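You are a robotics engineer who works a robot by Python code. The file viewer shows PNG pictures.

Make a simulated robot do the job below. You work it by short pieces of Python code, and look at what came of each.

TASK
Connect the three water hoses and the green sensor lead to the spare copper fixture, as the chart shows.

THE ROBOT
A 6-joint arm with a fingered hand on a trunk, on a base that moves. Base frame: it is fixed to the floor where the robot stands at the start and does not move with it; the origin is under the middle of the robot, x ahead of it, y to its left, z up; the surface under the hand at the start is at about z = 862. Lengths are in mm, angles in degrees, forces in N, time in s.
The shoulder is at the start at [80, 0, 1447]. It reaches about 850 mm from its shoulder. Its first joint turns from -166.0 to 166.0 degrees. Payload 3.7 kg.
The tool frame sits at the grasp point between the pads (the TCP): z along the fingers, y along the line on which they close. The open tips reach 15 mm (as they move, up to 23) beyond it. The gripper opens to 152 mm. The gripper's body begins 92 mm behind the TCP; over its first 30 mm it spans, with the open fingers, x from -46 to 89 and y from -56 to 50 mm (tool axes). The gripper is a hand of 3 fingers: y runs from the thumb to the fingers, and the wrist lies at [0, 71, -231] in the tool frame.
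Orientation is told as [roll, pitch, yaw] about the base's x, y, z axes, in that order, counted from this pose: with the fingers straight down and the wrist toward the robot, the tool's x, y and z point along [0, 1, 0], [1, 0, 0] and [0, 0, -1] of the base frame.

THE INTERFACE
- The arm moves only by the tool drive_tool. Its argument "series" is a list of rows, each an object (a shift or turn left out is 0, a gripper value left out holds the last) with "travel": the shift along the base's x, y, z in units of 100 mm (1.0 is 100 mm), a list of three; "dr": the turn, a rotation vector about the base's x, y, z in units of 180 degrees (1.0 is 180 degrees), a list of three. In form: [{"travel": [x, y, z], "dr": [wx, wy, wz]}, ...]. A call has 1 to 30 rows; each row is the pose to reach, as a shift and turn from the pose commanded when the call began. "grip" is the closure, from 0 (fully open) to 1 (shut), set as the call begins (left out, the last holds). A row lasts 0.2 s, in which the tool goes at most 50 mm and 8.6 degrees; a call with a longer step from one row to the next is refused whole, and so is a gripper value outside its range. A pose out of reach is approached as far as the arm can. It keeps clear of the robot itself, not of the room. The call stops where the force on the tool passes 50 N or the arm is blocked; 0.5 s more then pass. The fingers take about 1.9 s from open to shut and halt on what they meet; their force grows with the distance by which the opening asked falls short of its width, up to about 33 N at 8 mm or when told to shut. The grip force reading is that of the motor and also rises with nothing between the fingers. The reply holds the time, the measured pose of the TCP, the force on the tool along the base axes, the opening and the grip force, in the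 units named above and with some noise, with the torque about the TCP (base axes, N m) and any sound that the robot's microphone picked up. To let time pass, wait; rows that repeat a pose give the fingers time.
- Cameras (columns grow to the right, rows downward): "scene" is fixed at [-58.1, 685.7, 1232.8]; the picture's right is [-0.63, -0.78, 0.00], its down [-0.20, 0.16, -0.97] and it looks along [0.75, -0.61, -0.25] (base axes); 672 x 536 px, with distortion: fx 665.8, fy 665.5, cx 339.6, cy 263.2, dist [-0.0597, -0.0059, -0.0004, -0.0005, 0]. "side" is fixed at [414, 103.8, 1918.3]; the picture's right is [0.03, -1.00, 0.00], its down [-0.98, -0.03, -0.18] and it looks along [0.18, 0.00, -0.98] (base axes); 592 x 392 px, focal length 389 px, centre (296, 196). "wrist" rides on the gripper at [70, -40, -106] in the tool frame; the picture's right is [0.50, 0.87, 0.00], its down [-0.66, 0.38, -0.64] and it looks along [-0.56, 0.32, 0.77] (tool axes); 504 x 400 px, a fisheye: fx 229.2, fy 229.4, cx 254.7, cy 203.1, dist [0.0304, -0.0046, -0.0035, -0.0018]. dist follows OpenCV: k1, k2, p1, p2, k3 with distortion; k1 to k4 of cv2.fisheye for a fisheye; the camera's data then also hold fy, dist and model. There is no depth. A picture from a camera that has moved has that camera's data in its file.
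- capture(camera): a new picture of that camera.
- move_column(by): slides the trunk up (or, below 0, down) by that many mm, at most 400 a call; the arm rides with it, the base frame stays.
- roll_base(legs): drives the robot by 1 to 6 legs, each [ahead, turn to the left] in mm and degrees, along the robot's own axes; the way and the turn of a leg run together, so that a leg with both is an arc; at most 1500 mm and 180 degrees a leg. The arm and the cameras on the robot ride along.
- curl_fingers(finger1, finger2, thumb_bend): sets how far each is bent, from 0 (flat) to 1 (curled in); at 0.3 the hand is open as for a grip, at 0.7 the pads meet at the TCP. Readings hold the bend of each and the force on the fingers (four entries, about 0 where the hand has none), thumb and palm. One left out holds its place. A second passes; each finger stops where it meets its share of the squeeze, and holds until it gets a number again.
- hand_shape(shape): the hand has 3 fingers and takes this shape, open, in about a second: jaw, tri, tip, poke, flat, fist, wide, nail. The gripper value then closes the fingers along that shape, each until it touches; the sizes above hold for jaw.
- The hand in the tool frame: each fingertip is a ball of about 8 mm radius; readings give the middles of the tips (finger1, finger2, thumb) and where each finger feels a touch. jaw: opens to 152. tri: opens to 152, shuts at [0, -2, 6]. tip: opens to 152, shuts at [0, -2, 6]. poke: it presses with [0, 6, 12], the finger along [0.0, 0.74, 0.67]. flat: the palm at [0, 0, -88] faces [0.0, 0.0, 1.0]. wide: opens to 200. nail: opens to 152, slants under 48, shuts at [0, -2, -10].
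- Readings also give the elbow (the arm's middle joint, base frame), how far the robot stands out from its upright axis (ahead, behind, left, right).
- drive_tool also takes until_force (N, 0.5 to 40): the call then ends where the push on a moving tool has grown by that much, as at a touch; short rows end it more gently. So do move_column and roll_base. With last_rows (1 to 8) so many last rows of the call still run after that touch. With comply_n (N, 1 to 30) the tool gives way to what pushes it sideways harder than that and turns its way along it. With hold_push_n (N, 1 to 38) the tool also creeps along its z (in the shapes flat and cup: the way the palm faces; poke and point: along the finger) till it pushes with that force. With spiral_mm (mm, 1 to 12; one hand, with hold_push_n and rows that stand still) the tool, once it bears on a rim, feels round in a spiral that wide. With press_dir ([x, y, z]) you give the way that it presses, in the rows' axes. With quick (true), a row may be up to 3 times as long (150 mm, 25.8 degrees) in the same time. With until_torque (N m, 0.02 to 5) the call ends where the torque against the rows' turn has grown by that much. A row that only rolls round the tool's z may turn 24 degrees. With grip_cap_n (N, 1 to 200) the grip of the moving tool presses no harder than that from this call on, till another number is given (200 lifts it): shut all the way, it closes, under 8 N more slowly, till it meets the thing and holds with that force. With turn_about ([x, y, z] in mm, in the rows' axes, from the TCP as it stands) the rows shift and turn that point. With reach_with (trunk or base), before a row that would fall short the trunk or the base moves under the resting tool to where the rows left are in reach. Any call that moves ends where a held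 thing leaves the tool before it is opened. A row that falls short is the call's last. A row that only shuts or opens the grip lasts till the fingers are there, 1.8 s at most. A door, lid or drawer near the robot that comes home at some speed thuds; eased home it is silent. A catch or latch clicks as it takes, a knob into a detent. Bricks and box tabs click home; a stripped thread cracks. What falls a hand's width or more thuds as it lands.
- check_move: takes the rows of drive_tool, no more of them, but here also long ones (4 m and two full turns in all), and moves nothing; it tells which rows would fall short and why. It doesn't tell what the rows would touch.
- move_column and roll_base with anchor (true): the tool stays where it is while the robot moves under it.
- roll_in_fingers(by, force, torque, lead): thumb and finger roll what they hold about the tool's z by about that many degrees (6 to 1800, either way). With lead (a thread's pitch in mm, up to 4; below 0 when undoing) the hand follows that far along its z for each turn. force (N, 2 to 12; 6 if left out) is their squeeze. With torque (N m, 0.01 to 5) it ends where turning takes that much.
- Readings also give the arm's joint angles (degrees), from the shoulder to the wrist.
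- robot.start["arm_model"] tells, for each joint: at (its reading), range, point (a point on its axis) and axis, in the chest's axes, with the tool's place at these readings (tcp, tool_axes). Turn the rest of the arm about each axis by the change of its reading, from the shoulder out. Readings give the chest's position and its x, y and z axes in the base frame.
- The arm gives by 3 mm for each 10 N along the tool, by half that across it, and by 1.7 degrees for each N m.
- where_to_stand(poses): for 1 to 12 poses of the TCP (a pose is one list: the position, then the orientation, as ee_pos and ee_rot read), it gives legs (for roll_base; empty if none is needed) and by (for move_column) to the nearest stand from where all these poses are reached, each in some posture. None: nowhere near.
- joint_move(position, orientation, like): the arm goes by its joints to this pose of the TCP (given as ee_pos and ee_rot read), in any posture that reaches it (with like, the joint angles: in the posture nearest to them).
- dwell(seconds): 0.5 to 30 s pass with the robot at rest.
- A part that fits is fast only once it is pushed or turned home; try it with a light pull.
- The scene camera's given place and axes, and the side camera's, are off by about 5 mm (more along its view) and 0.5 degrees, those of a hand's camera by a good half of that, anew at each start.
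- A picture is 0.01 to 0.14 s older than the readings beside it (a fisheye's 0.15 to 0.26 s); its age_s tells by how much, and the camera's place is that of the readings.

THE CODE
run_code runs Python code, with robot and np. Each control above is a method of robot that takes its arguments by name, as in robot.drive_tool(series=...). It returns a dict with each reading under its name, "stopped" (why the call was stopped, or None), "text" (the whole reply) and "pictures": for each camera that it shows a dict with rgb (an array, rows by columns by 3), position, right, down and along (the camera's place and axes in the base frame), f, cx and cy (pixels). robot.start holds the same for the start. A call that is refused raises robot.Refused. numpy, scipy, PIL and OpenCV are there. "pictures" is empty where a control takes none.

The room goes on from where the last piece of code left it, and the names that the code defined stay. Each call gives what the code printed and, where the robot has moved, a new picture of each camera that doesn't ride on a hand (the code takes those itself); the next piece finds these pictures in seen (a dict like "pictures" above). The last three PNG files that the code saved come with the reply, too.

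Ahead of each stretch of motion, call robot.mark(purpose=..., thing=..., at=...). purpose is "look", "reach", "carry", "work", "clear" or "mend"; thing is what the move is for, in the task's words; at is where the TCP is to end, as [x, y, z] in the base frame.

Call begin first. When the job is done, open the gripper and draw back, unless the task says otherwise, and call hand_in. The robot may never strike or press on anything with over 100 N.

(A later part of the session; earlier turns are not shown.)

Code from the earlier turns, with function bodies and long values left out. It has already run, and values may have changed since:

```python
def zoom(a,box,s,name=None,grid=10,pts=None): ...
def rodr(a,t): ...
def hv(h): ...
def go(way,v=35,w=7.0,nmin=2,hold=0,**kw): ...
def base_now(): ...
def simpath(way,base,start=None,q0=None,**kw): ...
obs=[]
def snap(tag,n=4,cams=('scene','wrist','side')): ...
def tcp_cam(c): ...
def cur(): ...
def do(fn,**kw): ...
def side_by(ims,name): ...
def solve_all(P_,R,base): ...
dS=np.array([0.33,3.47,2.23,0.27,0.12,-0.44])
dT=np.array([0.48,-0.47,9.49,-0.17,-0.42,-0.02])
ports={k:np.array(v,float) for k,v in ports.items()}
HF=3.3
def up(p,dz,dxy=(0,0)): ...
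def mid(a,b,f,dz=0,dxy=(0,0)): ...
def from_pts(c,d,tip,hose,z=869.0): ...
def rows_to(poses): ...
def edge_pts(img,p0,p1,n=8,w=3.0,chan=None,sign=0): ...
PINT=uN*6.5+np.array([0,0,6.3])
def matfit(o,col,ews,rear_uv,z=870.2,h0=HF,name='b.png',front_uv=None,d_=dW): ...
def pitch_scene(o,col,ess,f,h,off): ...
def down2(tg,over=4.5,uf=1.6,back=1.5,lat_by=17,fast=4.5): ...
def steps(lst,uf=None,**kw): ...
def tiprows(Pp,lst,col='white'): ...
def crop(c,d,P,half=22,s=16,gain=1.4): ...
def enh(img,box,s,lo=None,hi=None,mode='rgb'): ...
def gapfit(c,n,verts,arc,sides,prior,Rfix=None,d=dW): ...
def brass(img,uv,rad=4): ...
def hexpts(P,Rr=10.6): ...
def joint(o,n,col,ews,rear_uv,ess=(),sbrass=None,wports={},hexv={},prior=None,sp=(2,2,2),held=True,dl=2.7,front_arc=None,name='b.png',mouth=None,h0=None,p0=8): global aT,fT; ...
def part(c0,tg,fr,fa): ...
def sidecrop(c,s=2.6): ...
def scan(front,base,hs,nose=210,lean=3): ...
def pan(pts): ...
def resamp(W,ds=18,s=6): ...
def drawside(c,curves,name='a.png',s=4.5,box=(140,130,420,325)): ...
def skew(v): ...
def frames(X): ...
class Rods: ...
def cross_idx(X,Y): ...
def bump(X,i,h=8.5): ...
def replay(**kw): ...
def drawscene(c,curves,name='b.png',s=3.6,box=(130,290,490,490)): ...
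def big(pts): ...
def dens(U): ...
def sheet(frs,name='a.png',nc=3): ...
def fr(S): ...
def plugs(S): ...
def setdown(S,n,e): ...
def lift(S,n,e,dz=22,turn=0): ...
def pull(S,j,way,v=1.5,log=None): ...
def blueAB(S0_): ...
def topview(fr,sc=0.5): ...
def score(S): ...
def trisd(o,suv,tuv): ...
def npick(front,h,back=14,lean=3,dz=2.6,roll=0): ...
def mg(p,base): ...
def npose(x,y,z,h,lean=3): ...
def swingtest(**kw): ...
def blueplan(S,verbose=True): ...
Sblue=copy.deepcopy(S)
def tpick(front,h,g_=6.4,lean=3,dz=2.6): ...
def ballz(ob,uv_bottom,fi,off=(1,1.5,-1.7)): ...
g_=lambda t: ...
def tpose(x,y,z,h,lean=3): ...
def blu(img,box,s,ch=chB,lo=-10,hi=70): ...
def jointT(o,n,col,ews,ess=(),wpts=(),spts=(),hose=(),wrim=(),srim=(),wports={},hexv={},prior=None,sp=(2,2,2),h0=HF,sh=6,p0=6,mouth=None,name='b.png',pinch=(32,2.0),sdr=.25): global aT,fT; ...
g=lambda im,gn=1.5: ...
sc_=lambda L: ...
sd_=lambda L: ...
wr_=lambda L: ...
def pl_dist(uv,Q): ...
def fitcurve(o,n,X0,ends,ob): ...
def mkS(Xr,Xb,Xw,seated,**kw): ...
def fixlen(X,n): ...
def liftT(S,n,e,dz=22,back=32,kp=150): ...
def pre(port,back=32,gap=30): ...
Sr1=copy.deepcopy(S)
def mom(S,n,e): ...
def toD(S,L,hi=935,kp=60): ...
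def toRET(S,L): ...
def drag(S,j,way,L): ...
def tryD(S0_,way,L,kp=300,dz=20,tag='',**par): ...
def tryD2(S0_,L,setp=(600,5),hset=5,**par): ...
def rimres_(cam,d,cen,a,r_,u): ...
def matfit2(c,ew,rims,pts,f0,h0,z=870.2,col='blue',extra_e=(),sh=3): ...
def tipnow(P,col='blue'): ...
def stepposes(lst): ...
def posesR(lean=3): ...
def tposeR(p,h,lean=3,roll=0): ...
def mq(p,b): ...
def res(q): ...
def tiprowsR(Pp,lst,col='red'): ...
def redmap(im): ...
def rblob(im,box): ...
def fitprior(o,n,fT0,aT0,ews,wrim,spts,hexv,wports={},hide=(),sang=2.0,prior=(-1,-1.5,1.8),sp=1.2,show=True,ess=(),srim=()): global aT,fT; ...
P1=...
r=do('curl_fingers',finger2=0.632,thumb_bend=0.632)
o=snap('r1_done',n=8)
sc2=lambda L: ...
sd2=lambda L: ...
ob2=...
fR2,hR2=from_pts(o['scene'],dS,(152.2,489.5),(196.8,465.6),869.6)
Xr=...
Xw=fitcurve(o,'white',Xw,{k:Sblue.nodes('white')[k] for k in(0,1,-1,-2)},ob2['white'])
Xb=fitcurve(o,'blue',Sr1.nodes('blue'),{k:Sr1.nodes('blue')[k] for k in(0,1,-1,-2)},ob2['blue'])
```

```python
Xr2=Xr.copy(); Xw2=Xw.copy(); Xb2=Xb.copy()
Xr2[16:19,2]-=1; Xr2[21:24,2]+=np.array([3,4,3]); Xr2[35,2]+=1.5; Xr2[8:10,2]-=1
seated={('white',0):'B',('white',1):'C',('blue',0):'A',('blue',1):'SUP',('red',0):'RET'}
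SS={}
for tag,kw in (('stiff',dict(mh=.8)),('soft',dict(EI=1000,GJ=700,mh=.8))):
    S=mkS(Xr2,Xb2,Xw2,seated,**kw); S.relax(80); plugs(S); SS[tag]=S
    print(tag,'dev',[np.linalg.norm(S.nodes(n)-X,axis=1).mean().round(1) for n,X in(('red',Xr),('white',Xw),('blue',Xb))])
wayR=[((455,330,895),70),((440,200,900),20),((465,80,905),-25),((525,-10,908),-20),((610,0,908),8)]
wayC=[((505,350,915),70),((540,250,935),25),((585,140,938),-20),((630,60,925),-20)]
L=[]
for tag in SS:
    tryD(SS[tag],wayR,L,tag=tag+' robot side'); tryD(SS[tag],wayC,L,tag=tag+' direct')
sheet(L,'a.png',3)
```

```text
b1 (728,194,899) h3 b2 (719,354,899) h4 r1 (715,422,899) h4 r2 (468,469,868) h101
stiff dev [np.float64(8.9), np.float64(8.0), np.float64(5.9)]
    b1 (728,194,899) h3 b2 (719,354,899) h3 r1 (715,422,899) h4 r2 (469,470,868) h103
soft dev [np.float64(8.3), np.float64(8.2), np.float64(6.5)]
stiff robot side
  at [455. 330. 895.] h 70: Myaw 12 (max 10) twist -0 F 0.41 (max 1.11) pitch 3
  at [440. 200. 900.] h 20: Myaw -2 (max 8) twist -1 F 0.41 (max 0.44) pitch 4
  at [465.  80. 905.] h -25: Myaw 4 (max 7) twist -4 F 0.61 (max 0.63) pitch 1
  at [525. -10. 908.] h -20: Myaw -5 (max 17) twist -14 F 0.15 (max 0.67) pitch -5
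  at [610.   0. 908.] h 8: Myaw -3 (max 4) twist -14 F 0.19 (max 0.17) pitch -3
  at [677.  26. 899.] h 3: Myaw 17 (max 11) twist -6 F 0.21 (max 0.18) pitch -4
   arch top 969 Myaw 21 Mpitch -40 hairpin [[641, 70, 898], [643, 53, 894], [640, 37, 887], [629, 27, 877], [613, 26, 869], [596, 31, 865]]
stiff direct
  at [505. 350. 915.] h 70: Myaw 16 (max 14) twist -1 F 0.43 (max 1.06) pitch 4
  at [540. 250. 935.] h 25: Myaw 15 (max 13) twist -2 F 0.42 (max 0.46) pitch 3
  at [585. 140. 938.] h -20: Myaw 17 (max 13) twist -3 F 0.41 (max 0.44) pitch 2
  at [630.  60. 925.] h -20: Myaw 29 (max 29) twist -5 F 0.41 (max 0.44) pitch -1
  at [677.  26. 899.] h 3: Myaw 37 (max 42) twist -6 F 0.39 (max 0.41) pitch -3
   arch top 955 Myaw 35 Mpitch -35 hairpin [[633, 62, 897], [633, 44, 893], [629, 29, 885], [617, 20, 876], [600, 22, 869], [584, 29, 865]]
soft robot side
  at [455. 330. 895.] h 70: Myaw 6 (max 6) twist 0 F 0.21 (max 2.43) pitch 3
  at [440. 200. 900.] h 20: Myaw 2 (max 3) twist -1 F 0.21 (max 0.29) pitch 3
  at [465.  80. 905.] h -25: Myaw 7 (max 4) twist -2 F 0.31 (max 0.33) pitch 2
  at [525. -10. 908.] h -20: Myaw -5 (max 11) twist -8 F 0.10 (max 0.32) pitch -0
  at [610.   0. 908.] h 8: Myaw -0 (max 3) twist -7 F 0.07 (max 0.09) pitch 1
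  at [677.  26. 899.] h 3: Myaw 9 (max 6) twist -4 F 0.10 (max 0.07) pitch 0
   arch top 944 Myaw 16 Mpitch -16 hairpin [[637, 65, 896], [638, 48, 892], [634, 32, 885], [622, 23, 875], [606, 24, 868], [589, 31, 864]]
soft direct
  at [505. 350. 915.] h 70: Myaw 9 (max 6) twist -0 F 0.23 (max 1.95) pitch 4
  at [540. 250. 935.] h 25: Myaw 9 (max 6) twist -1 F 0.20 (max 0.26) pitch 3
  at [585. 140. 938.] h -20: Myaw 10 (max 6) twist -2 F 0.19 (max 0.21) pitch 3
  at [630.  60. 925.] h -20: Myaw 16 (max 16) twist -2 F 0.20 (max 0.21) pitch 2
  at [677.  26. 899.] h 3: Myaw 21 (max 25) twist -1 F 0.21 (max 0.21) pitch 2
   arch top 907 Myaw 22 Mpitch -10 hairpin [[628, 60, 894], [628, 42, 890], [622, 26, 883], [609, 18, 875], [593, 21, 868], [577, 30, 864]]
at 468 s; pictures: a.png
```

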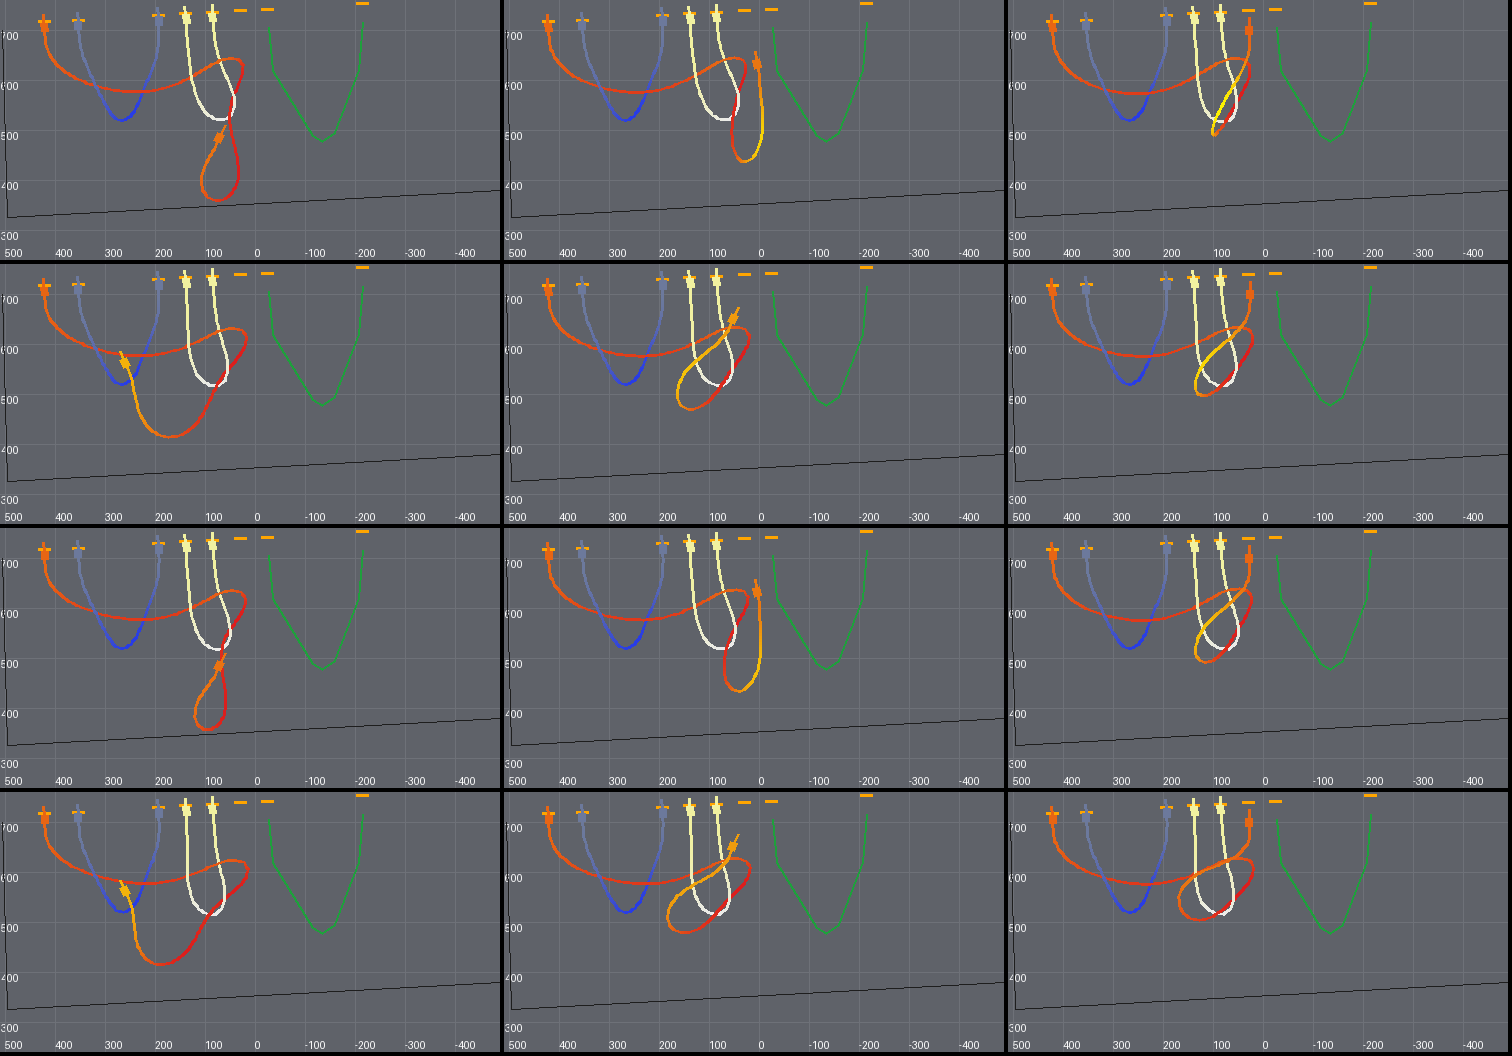

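```python
fR=np.array([474.8,468.0,870.2]); hR=101
tg=tpick(fR,hR,g_=6.4,lean=1); hov=(tg[0]+[0,0,10]-2.5*hv(hR)-1.0*hv(hR+90),tg[1])
c0=cur(); upv=-c0[1][:,2]; w0=(c0[0]+upv*22+np.array([-10,0,0]),c0[1]); w1=mid(w0,hov,.5,dz=18); w2=up(hov,16,dxy=(5,-1))
way=[w0,w1,w2,hov]
ms,q=simpath(way,base_now(),v=28,w=7.5); print(ms)
PD=ports['D']+np.array([-1,-2.3,2.0])
wD=[tg,up(tg,25),tposeR((505,350,917),70,2),tposeR((540,250,937),25,3),tposeR((585,140,940),-20,4),tposeR((630,60,927),-15,5),tposeR(PD-hv(HF)*62,8,6),tposeR(PD-hv(HF)*22,8,6)]
print(simpath(wD,base_now(),start=hov,q0=q,v=25,w=6)[0])
if min(ms)>6:
    robot.mark(purpose='reach',thing='second plug of the red hose',at=hov[0].round(0).tolist())
    r=go(way,v=28,w=7.5)
    o=snap('r2_low',n=6)
    side_by([zoom(g(o['wrist']['rgb'],1.3),(170,130,300,240),8,grid=10),zoom(g(o['scene']['rgb'],1.3),(140,430,230,500),9,grid=10)],'a.png')
```

```text
[24, 24, 25, 26, 28, 30, 32, 34, 35, 37, 39, 38, 33, 27, 22, 17, 19]
[20, 18, 23, 27, 30, 33, 36, 33, 30, 27, 24, 21, 18, 15, 12, 9, 7, 4, 2, 0, -1, -3, -4, -1, 2, 7, 11, 17, 24, 29, 34, 37, 38, 39]
stopped: None | time=471.6 ee_pos=[486.5, 431.4, 887.2] ee_rot=[-0.8, 0.6, -139.3] contact_force=[0.4, -0.5, 0.1] moment=[-0.03, 0.01, -0.01] bend=[0.01, 0.63, 0.63] finger forces=[0.1, 0.1, 0.0, 0.0, 0.0, 0.1] fingertips=[[98.9, 57.8, -12.4], [-19.3, 11.4, 5.7], [0.1, -21.7, 5.0]] joint angles=[-31.1, 11.8, 0.0, 88.2, -17.1, -62.9, -152.3] robot x, y, heading=[216.8, 0.7, 34.7] chest position=[214.1, -0.8, 1433.6]
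  >> joints allow a turn about the tool's z of: [110.0, -10.0]
  tcp [484.9 426.8 886.8] [  -0.9    0.5 -138.9]
at 472 s; pictures: scene, side, a.png
```

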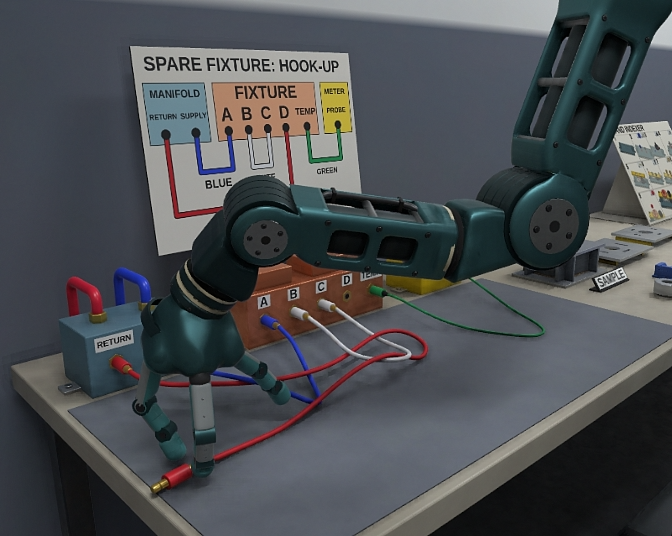

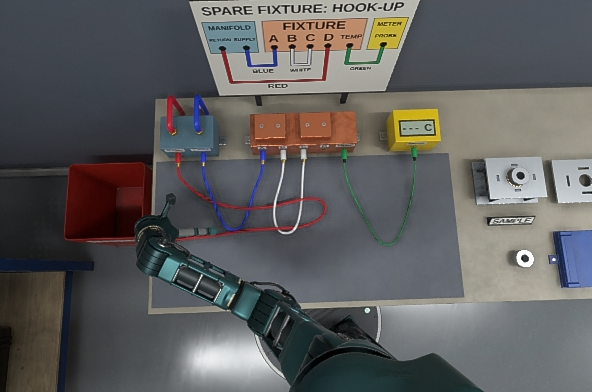

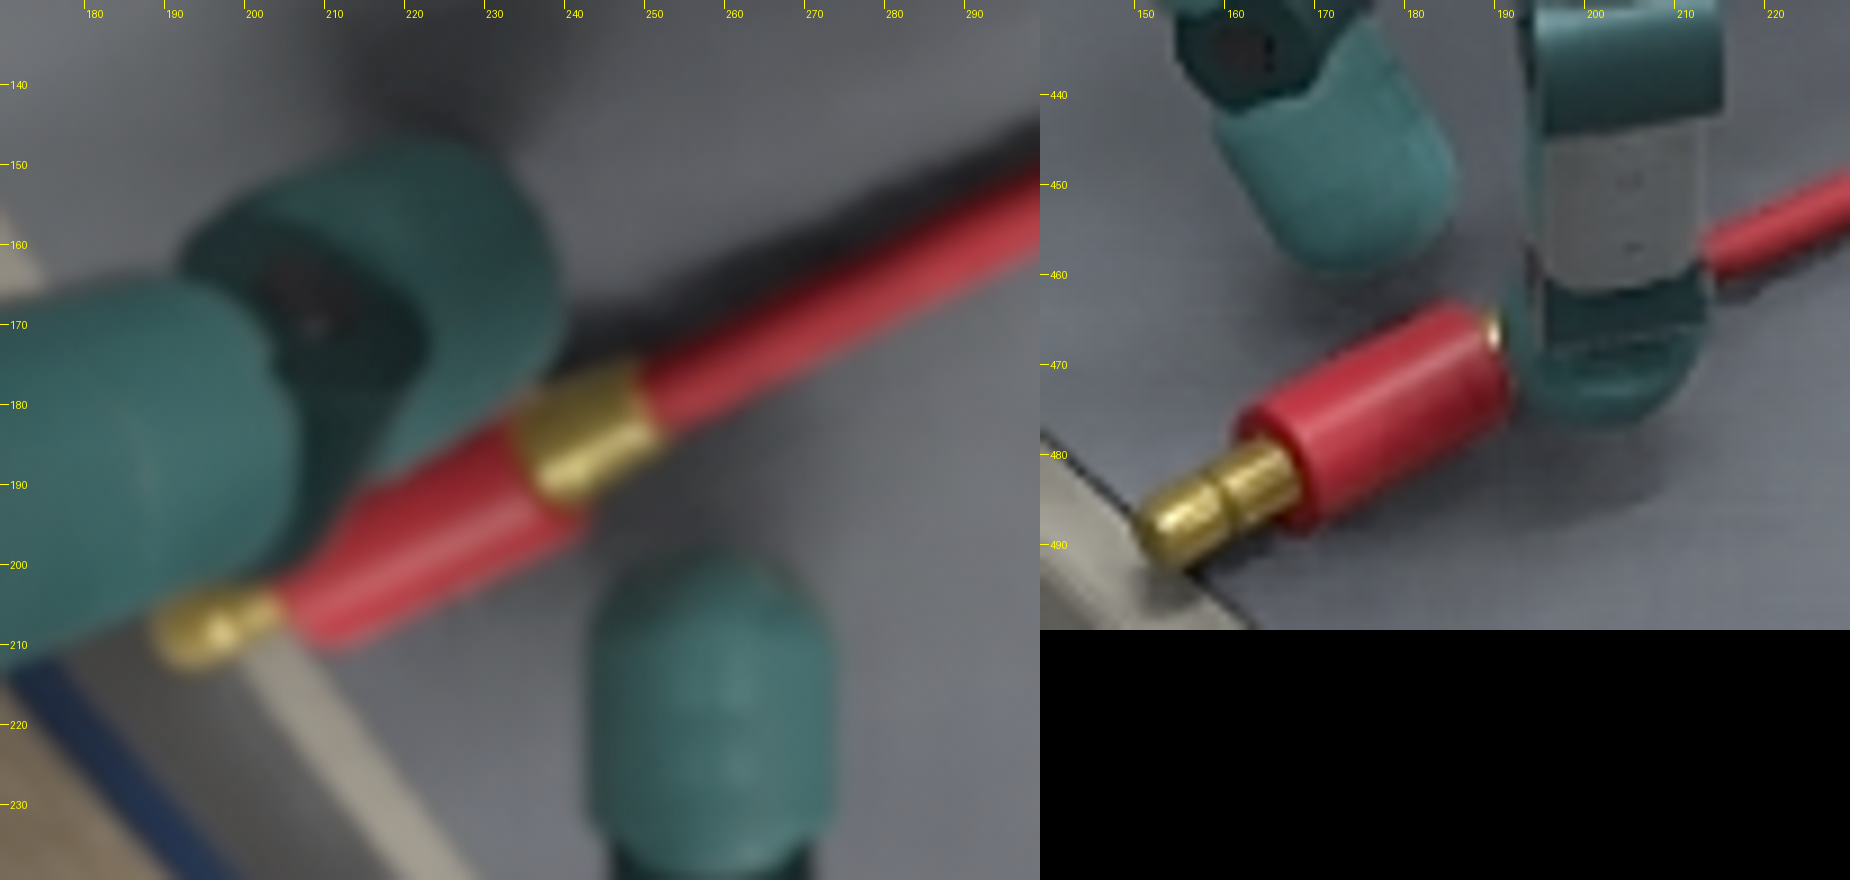

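```python
c=o['wrist']; w=c['rgb']
ew=edge_pts(w,(215,209.3),(239,198),8,2.0,(1,-.5,-.5)); print(ew.round(1))
f,h=matfit2(c,ew,[(0,7.5,(204.8,206),.6),(0,7.5,(210.5,210.8),.6),(25.5,7.5,(243.2,193),.7),(-16,3.2,(188.3,208),.8)],[(35.5,(250,179.5),.7),(25.5,(236,186),1.0)],fR,hR,col='red')
fR,hR=f,h
tg=tpick(f,h,g_=6.3,lean=1); print(tg[0],cur()[0])
def pathD(z=0,hs=(70,30,-5,-8),ro=(0,0,0,0),le=(1,1,1,2),zz=(915,930,932,922)):
    xy=[(505,350),(540,250),(585,140),(630,60)]
    return [up(tg,22)]+[tposeR((*xy[i],zz[i]),hs[i],le[i],ro[i]) for i in range(4)]+[tposeR(PD-hv(HF)*62,8,6),tposeR(PD-hv(HF)*22,8,6)]
b=base_now()
for kw in (dict(),dict(ro=(0,-6,-10,-5)),dict(ro=(0,6,10,5)),dict(hs=(75,45,10,0)),dict(le=(0,-3,-4,0))):
    for dz in (0,40):
        b2=(*b[:3],b[3]+dz); q0=solve_all(tg[0],tg[1],b2)[0]
        print(kw,dz,min(simpath(pathD(**kw),b2,start=tg,q0=q0,v=25,w=6)[0]))
```

```text
[[214.9 209.1]
 [218.3 207.5]
 [221.8 205.9]
 [225.2 204.3]
 [228.7 202.7]
 [232.1 201.2]
 [235.6 199.6]
 [239.  197.9]]
front [476.2 468.7 870.2] heading 101.7 rms 0.43
[483.9 431.1 879. ] [484.9 426.8 886.8]
{} 0 4
{} 40 10
{'ro': (0, -6, -10, -5)} 0 0
{'ro': (0, -6, -10, -5)} 40 6
{'ro': (0, 6, 10, 5)} 0 8
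{'ro': (0, 6, 10, 5)} 40 15
{'hs': (75, 45, 10, 0)} 0 13
{'hs': (75, 45, 10, 0)} 40 20
{'le': (0, -3, -4, 0)} 0 1
{'le': (0, -3, -4, 0)} 40 8
at 472 s; pictures: b.png
```

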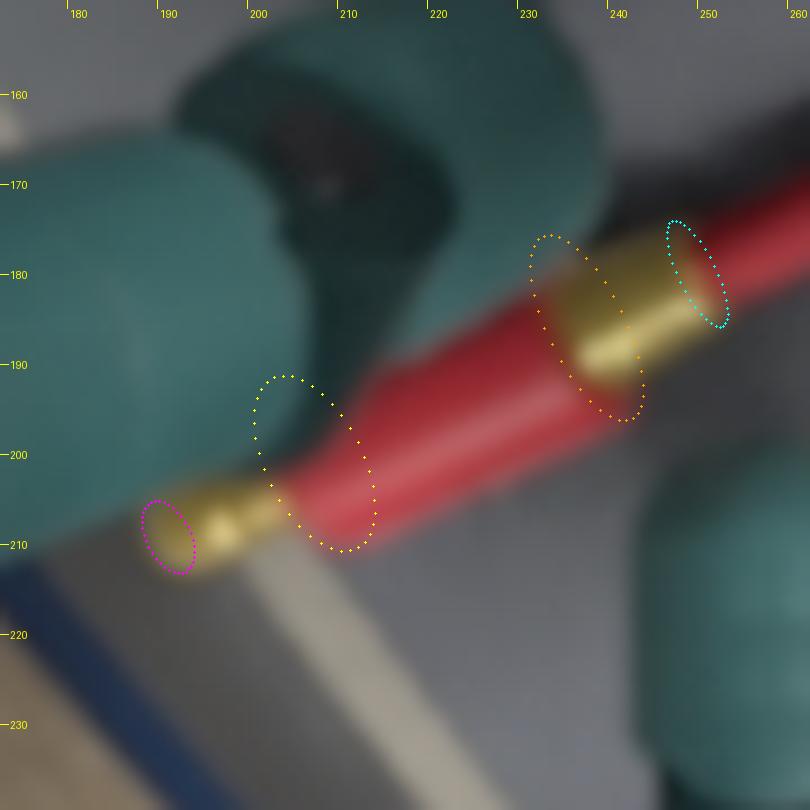

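```python
tg=tpick(fR,hR,g_=6.0,lean=1)
robot.mark(purpose='reach',thing='ferrule of the second red plug',at=tg[0].round(0).tolist())
r=down2(tg,back=0.5,lat_by=3)
o=snap('r2_down',n=4)
P_,R_=cur(); print('plug in tool',R_.T@(fR-P_),(R_.T@(fR-P_))@np.array([-.866,-.5,0]))
x=[x for x in obs if x['tag']=='r1_down2'][-1]
side_by([zoom(g(o['wrist']['rgb'],1.3),(180,150,290,230),8,grid=10),zoom(g(x['wrist']['rgb'],1.3),(180,150,290,230),8,grid=10)],'a.png')
```

```text
stopped: None | time=473.7 ee_pos=[483.5, 432.6, 877.4] ee_rot=[-1.0, 0.7, -138.9] contact_force=[-0.2, -0.7, 0.7] moment=[-0.02, -0.03, 0.01] bend=[0.01, 0.63, 0.63] finger forces=[0.0, 0.1, 0.1, 0.0, 0.0, 0.0] fingertips=[[98.9, 57.8, -12.4], [-19.3, 11.4, 5.7], [0.1, -21.7, 5.0]] joint angles=[-31.6, 12.0, 0.0, 85.8, -17.4, -60.8, -151.5] robot x, y, heading=[216.8, 0.7, 34.7] chest position=[214.0, -1.1, 1433.6]
  >> joints allow a turn about the tool's z of: [330.0, -10.0]
  tcp [484.7 431.3 877. ] [  -0.8    0.5 -138.5]
plug in tool [-33.6 -18.3   7.5] 38.29820454257203
at 474 s; pictures: scene, side, a.png
```

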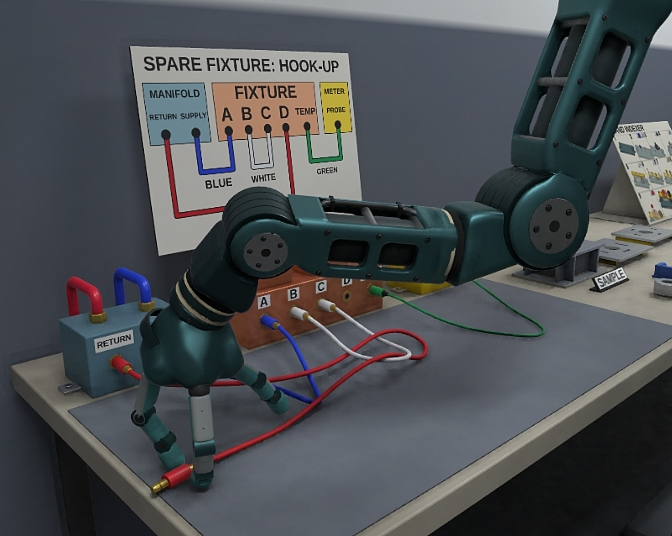

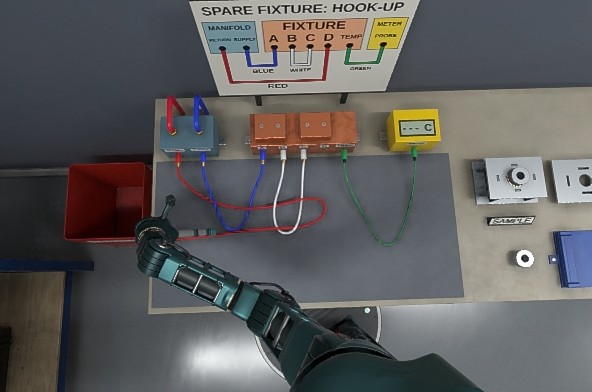

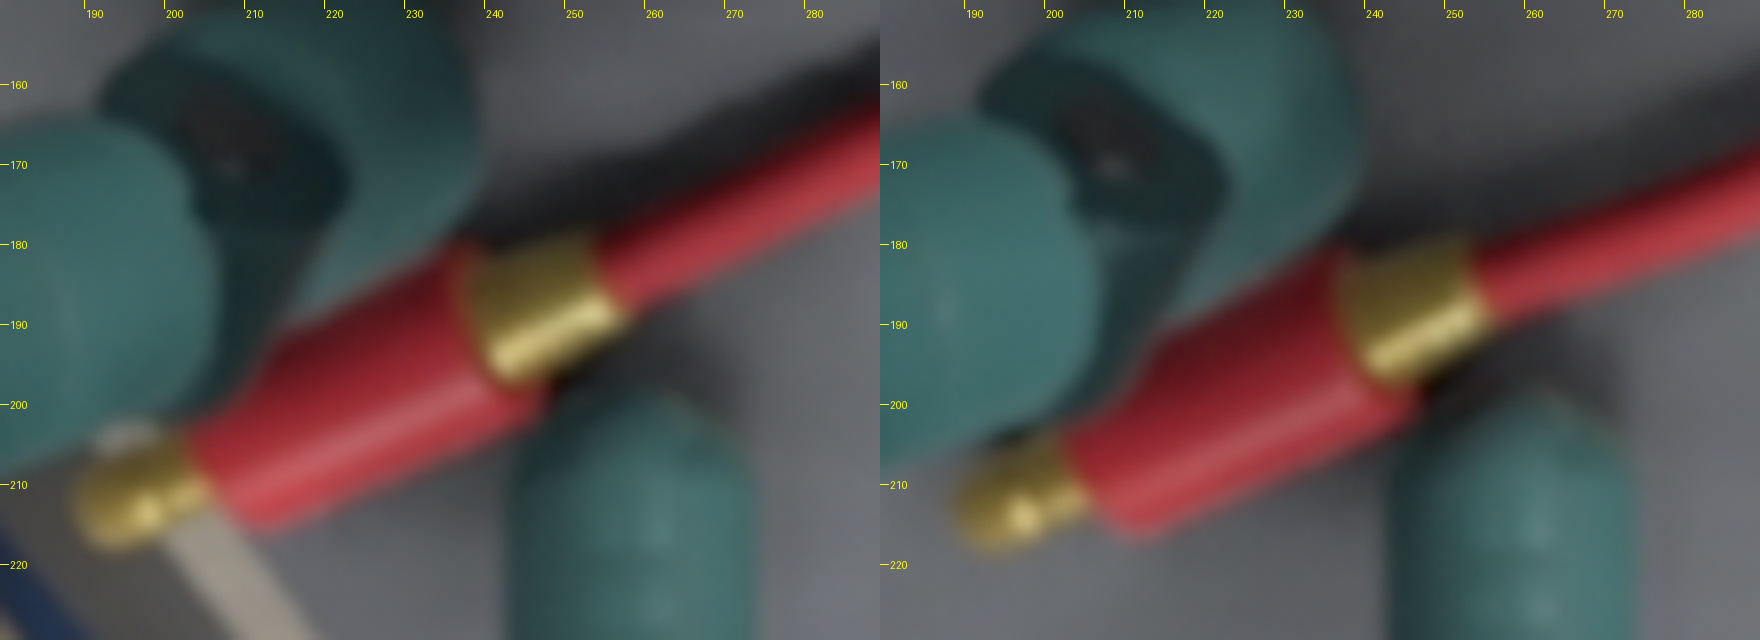

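```python
r=do('curl_fingers',finger2=0.696,thumb_bend=0.696)
o=snap('r2_closed',n=6)
x=[x for x in obs if x['tag']=='r1_closed'][-1]
side_by([zoom(g(o['wrist']['rgb'],1.3),(180,150,290,230),8,grid=10),zoom(g(x['wrist']['rgb'],1.3),(180,150,290,230),8,grid=10)],'a.png')
L=[]
for tag in SS: tryD(SS[tag],[((505,350,915),75),((540,250,930),45),((585,140,932),10),((630,60,922),0)],L,tag=tag+' direct, late turn')
```

```text
stopped: None | time=475.0 ee_pos=[484.9, 432.7, 879.7] ee_rot=[-1.1, 0.7, -138.9] contact_force=[1.4, 0.4, 3.0] mean force=[-1.33, 0.23, 3.43] moment=[0.02, 0.01, 0.02] bend=[0.01, 0.67, 0.67] finger forces=[0.0, 5.5, 0.0, 0.1, 3.6, 0.1] fingertips=[[98.9, 57.8, -12.4], [-11.0, 5.8, 7.8], [-0.1, -8.2, 3.8]] joint angles=[-31.4, 12.1, 0.0, 86.0, -17.2, -61.0, -151.8] robot x, y, heading=[216.8, 0.7, 34.7] chest position=[214.2, -1.3, 1433.5]
  >> touch: [-, [-8.1, 4.0, 12.1], [-3.2, -5.6, 6.7]]
  tcp [485.4 431.  879.2] [  -1.1    0.6 -138.4]
stiff direct, late turn
  at [505. 350. 915.] h 75: Myaw 19 (max 17) twist -1 F 0.45 (max 1.06) pitch 4
  at [540. 250. 930.] h 45: Myaw 27 (max 24) twist -2 F 0.49 (max 0.51) pitch 3
  at [585. 140. 932.] h 10: Myaw 31 (max 28) twist -4 F 0.49 (max 0.52) pitch 1
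  at [630.  60. 922.] h 0: Myaw 31 (max 33) twist -7 F 0.39 (max 0.50) pitch -2
  at [677.  26. 899.] h 3: Myaw 33 (max 34) twist -6 F 0.36 (max 0.38) pitch -3
   arch top 957 Myaw 33 Mpitch -36 hairpin [[635, 63, 897], [636, 46, 893], [633, 30, 886], [621, 20, 876], [605, 21, 869], [588, 27, 865]]
soft direct, late turn
  at [505. 350. 915.] h 75: Myaw 10 (max 7) twist -0 F 0.24 (max 1.95) pitch 4
  at [540. 250. 930.] h 45: Myaw 14 (max 11) twist -1 F 0.23 (max 0.28) pitch 3
  at [585. 140. 932.] h 10: Myaw 16 (max 13) twist -2 F 0.23 (max 0.25) pitch 2
  at [630.  60. 922.] h 0: Myaw 17 (max 17) twist -3 F 0.19 (max 0.23) pitch 1
  at [677.  26. 899.] h 3: Myaw 20 (max 20) twist -1 F 0.20 (max 0.19) pitch 2
   arch top 912 Myaw 21 Mpitch -11 hairpin [[631, 61, 895], [631, 44, 891], [627, 28, 884], [614, 20, 875], [597, 22, 868], [581, 30, 864]]
at 475 s; pictures: scene, side, a.png
```

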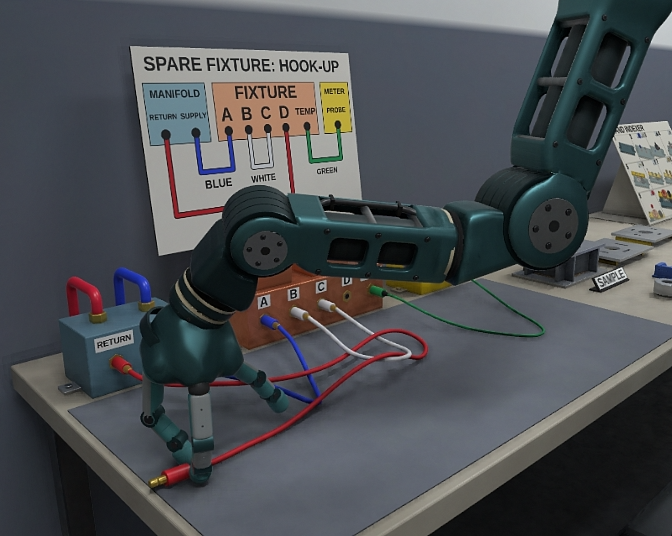

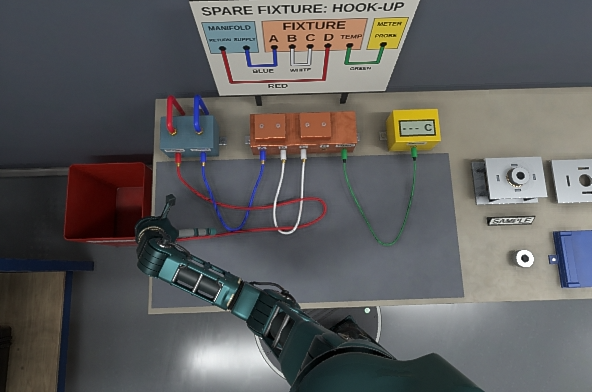

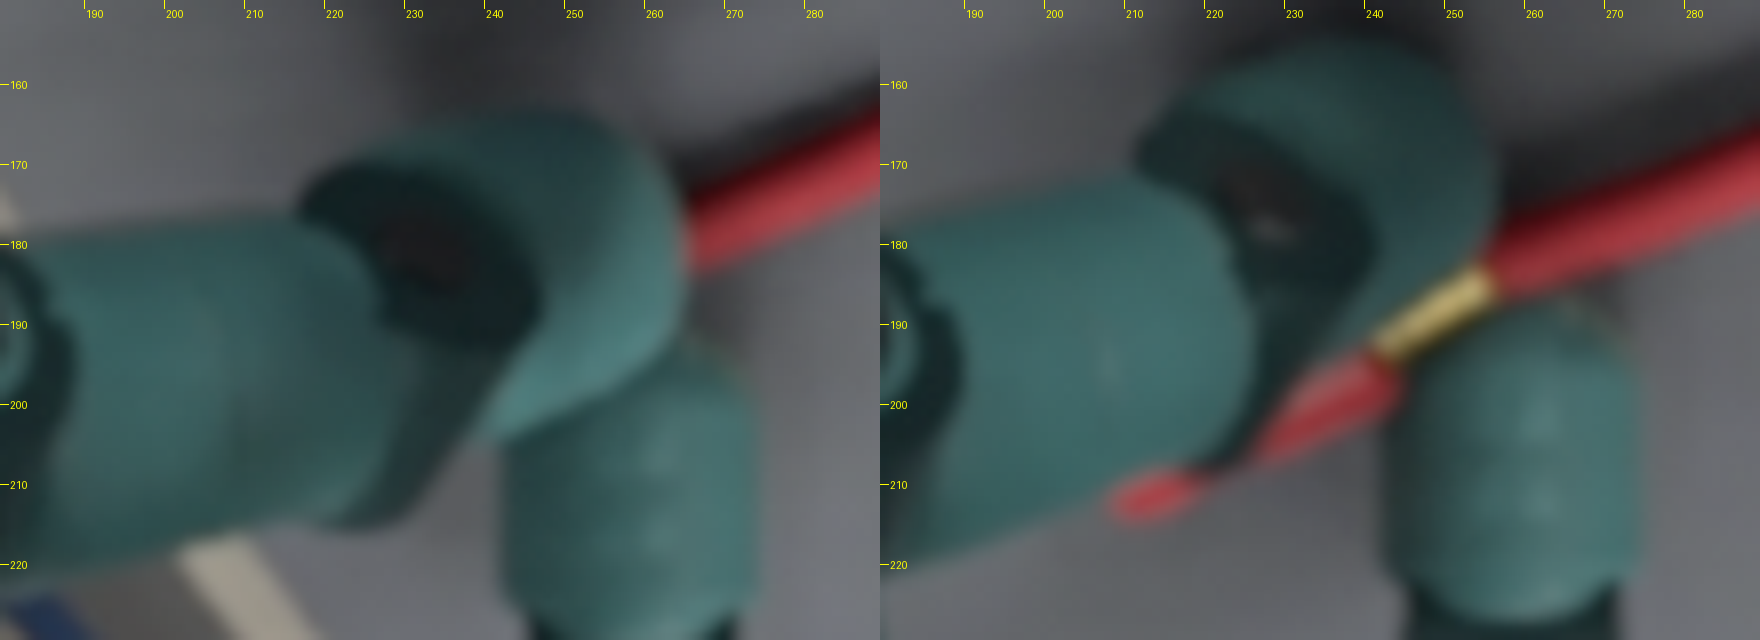

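```python
robot.mark(purpose='mend',thing='grip on the second red plug',at=cur()[0].round(0).tolist())
r=do('curl_fingers',finger2=0.66,thumb_bend=0.66)
o=snap('r2_reopen',n=8)
x=[x for x in obs if x['tag']=='b2_down'][-1]
side_by([zoom(g(o['wrist']['rgb'],1.3),(180,150,290,230),8,grid=10),zoom(g(x['wrist']['rgb'],1.3),(180,150,290,230),8,grid=10)],'a.png')
zoom(g(o['scene']['rgb'],1.4),(140,440,230,500),12,'b.png',grid=10)
print(tcp_cam(o['wrist'])[0])
```

```text
stopped: None | time=476.6 ee_pos=[482.4, 433.5, 879.6] ee_rot=[-1.2, 0.7, -138.8] contact_force=[-2.1, 0.8, 4.5] mean force=[-0.44, -0.98, 4.28] moment=[-0.01, 0.09, 0.01] bend=[0.01, 0.65, 0.66] finger forces=[0.1, 4.4, 0.1, 0.0, 0.2, 0.0] fingertips=[[98.9, 57.8, -12.4], [-13.1, 7.0, 8.9], [0.4, -12.8, 4.2]] joint angles=[-31.5, 12.1, 0.0, 86.2, -17.1, -61.1, -151.7] robot x, y, heading=[216.8, 0.7, 34.7] chest position=[212.0, -1.3, 1433.3]
  >> touch: [-, [-10.2, 10.9, 17.7], -]
  tcp [482.3 431.4 880.7] [  -1.2    0.4 -138.4]
[484.5 430.9 878.3]
at 477 s; pictures: scene, side, a.png, b.png
```

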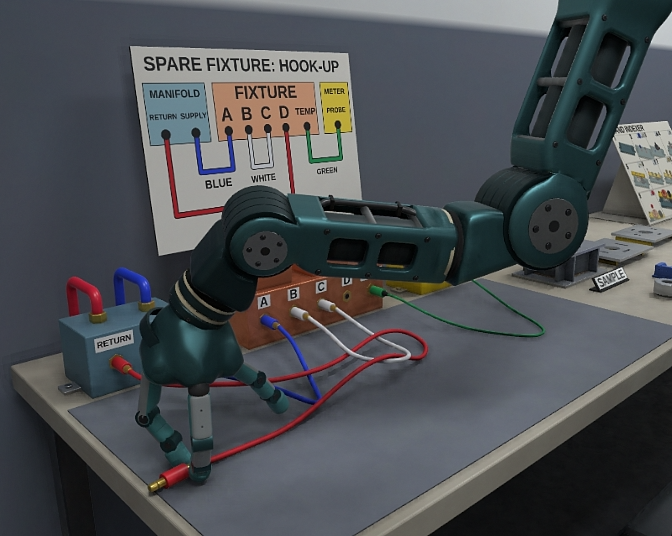

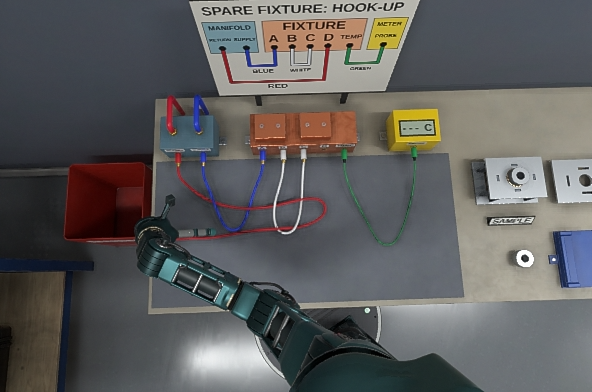

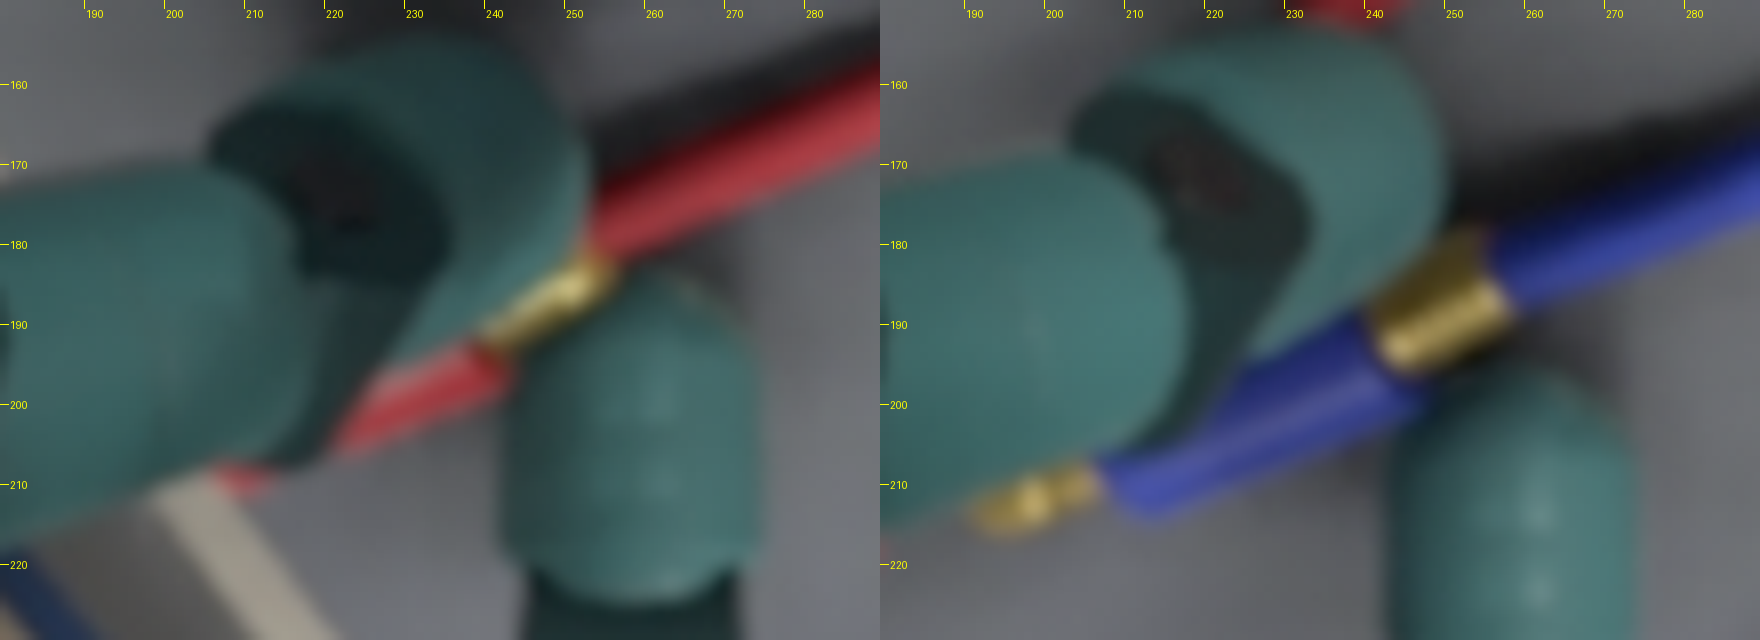

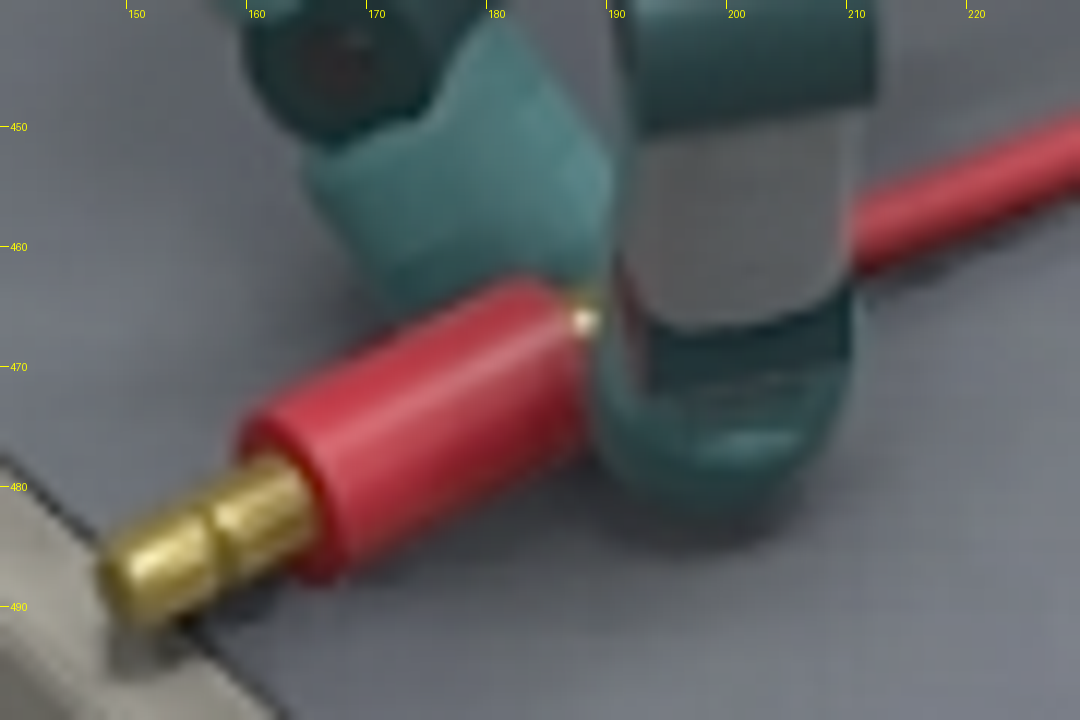

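```python
r=do('drive_tool',series=[{'travel':[0,0,0.03]},{'travel':[0,0,0.06]},{'travel':[0,0,0.06]}])
o=snap('r2_free',n=8)
c=o['wrist']; w=c['rgb']
side_by([zoom(g(w,1.3),(180,150,290,230),10,grid=5)],'a.png')
print(tcp_cam(c)[0])
```

```text
stopped: stopped in row 2: the held thing left the tool; the commanded pose is now the measured one | time=477.8 ee_pos=[483.9, 431.7, 878.4] ee_rot=[-0.9, 0.7, -138.8] contact_force=[-0.3, -0.3, 0.9] moment=[-0.01, -0.02, 0.01] bend=[0.01, 0.66, 0.66] finger forces=[0.0, 0.3, 0.0, 0.0, 0.0, 0.0] fingertips=[[98.9, 57.8, -12.4], [-14.0, 8.4, 7.6], [-0.7, -14.2, 6.5]] joint angles=[-31.5, 11.9, 0.0, 86.0, -17.4, -60.9, -151.6] robot x, y, heading=[216.8, 0.7, 34.7] chest position=[213.1, 1.4, 1434.3]
  >> touch: [-, [-10.1, 10.5, 15.4], -]
  >> joints allow a turn about the tool's z of: [330.0, -10.0]
  >> stopped in row 2: the held thing left the tool; the commanded pose is now the measured one
  tcp [484.1 430.1 879.6] [  -1.     0.5 -138.5]
[484.2 430.1 879.2]
at 478 s; pictures: scene, side, a.png
```

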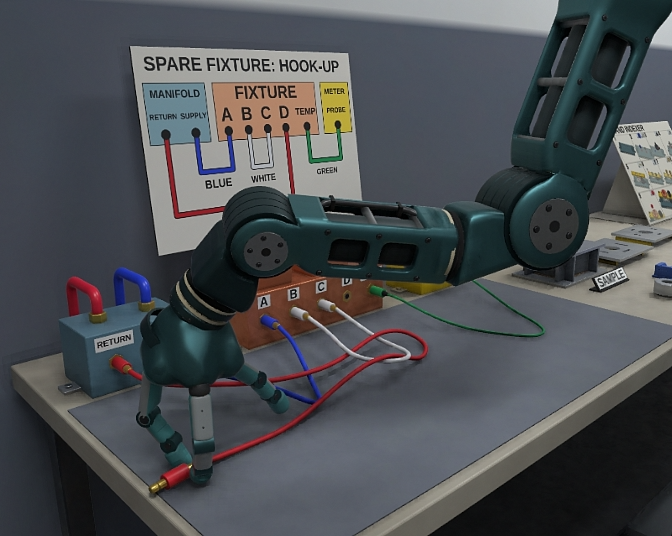

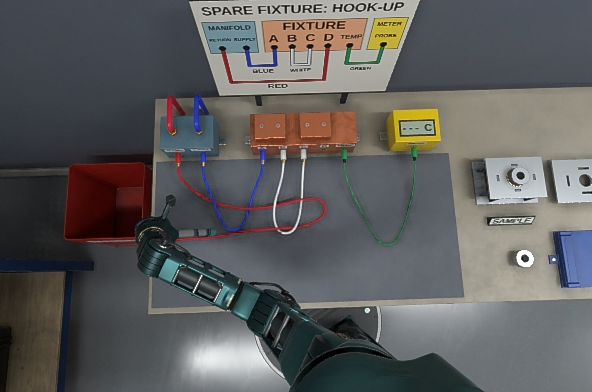

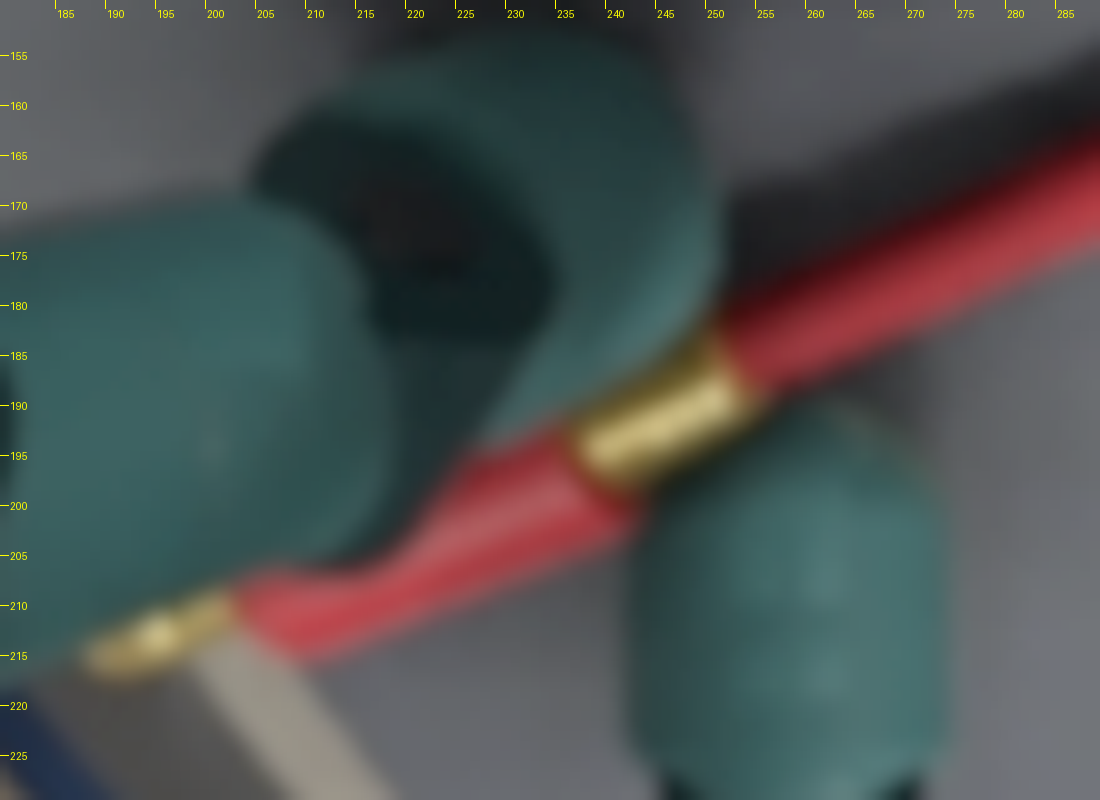

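```python
c0=cur(); pp=c0[0]+c0[1]@PINT; a_=hv(hR)
def rolled(ro,fw,dz):
    R=rodr(a_,np.radians(ro))@c0[1]; return (pp+fw*a_+[0,0,dz]-R@PINT,R)
r=do('drive_tool',series=rows_to([rolled(1,0.8,0.3),rolled(2,2.0,0.1),rolled(2,2.0,0.1)]))
o=snap('r2_free2',n=8)
c=o['wrist']; w=c['rgb']
side_by([zoom(g(w,1.3),(180,150,290,230),10,grid=5)],'a.png')
print(tcp_cam(c)[0])
```

```text
stopped: None | time=479.3 ee_pos=[484.2, 432.6, 877.9] ee_rot=[-1.6, -1.0, -138.8] contact_force=[-0.3, 0.6, 1.0] moment=[0.01, 0.03, 0.01] bend=[0.01, 0.66, 0.66] finger forces=[0.0, 0.0, 0.0, 0.0, 1.1, 0.0] fingertips=[[98.9, 57.8, -12.4], [-12.9, 8.2, 5.8], [0.7, -14.2, 6.1]] joint angles=[-30.7, 13.1, 0.0, 84.7, -15.5, -61.7, -152.6] robot x, y, heading=[216.8, 0.7, 34.7] chest position=[213.0, 1.3, 1434.3]
  >> touch: [-, -, [5.5, -16.9, 15.5]]
  >> joints allow a turn about the tool's z of: [330.0, -10.0]
  tcp [484.3 431.7 877.4] [  -1.7   -1.2 -138.4]
[484.3 431.7 877.4]
at 479 s; pictures: scene, side, a.png
```

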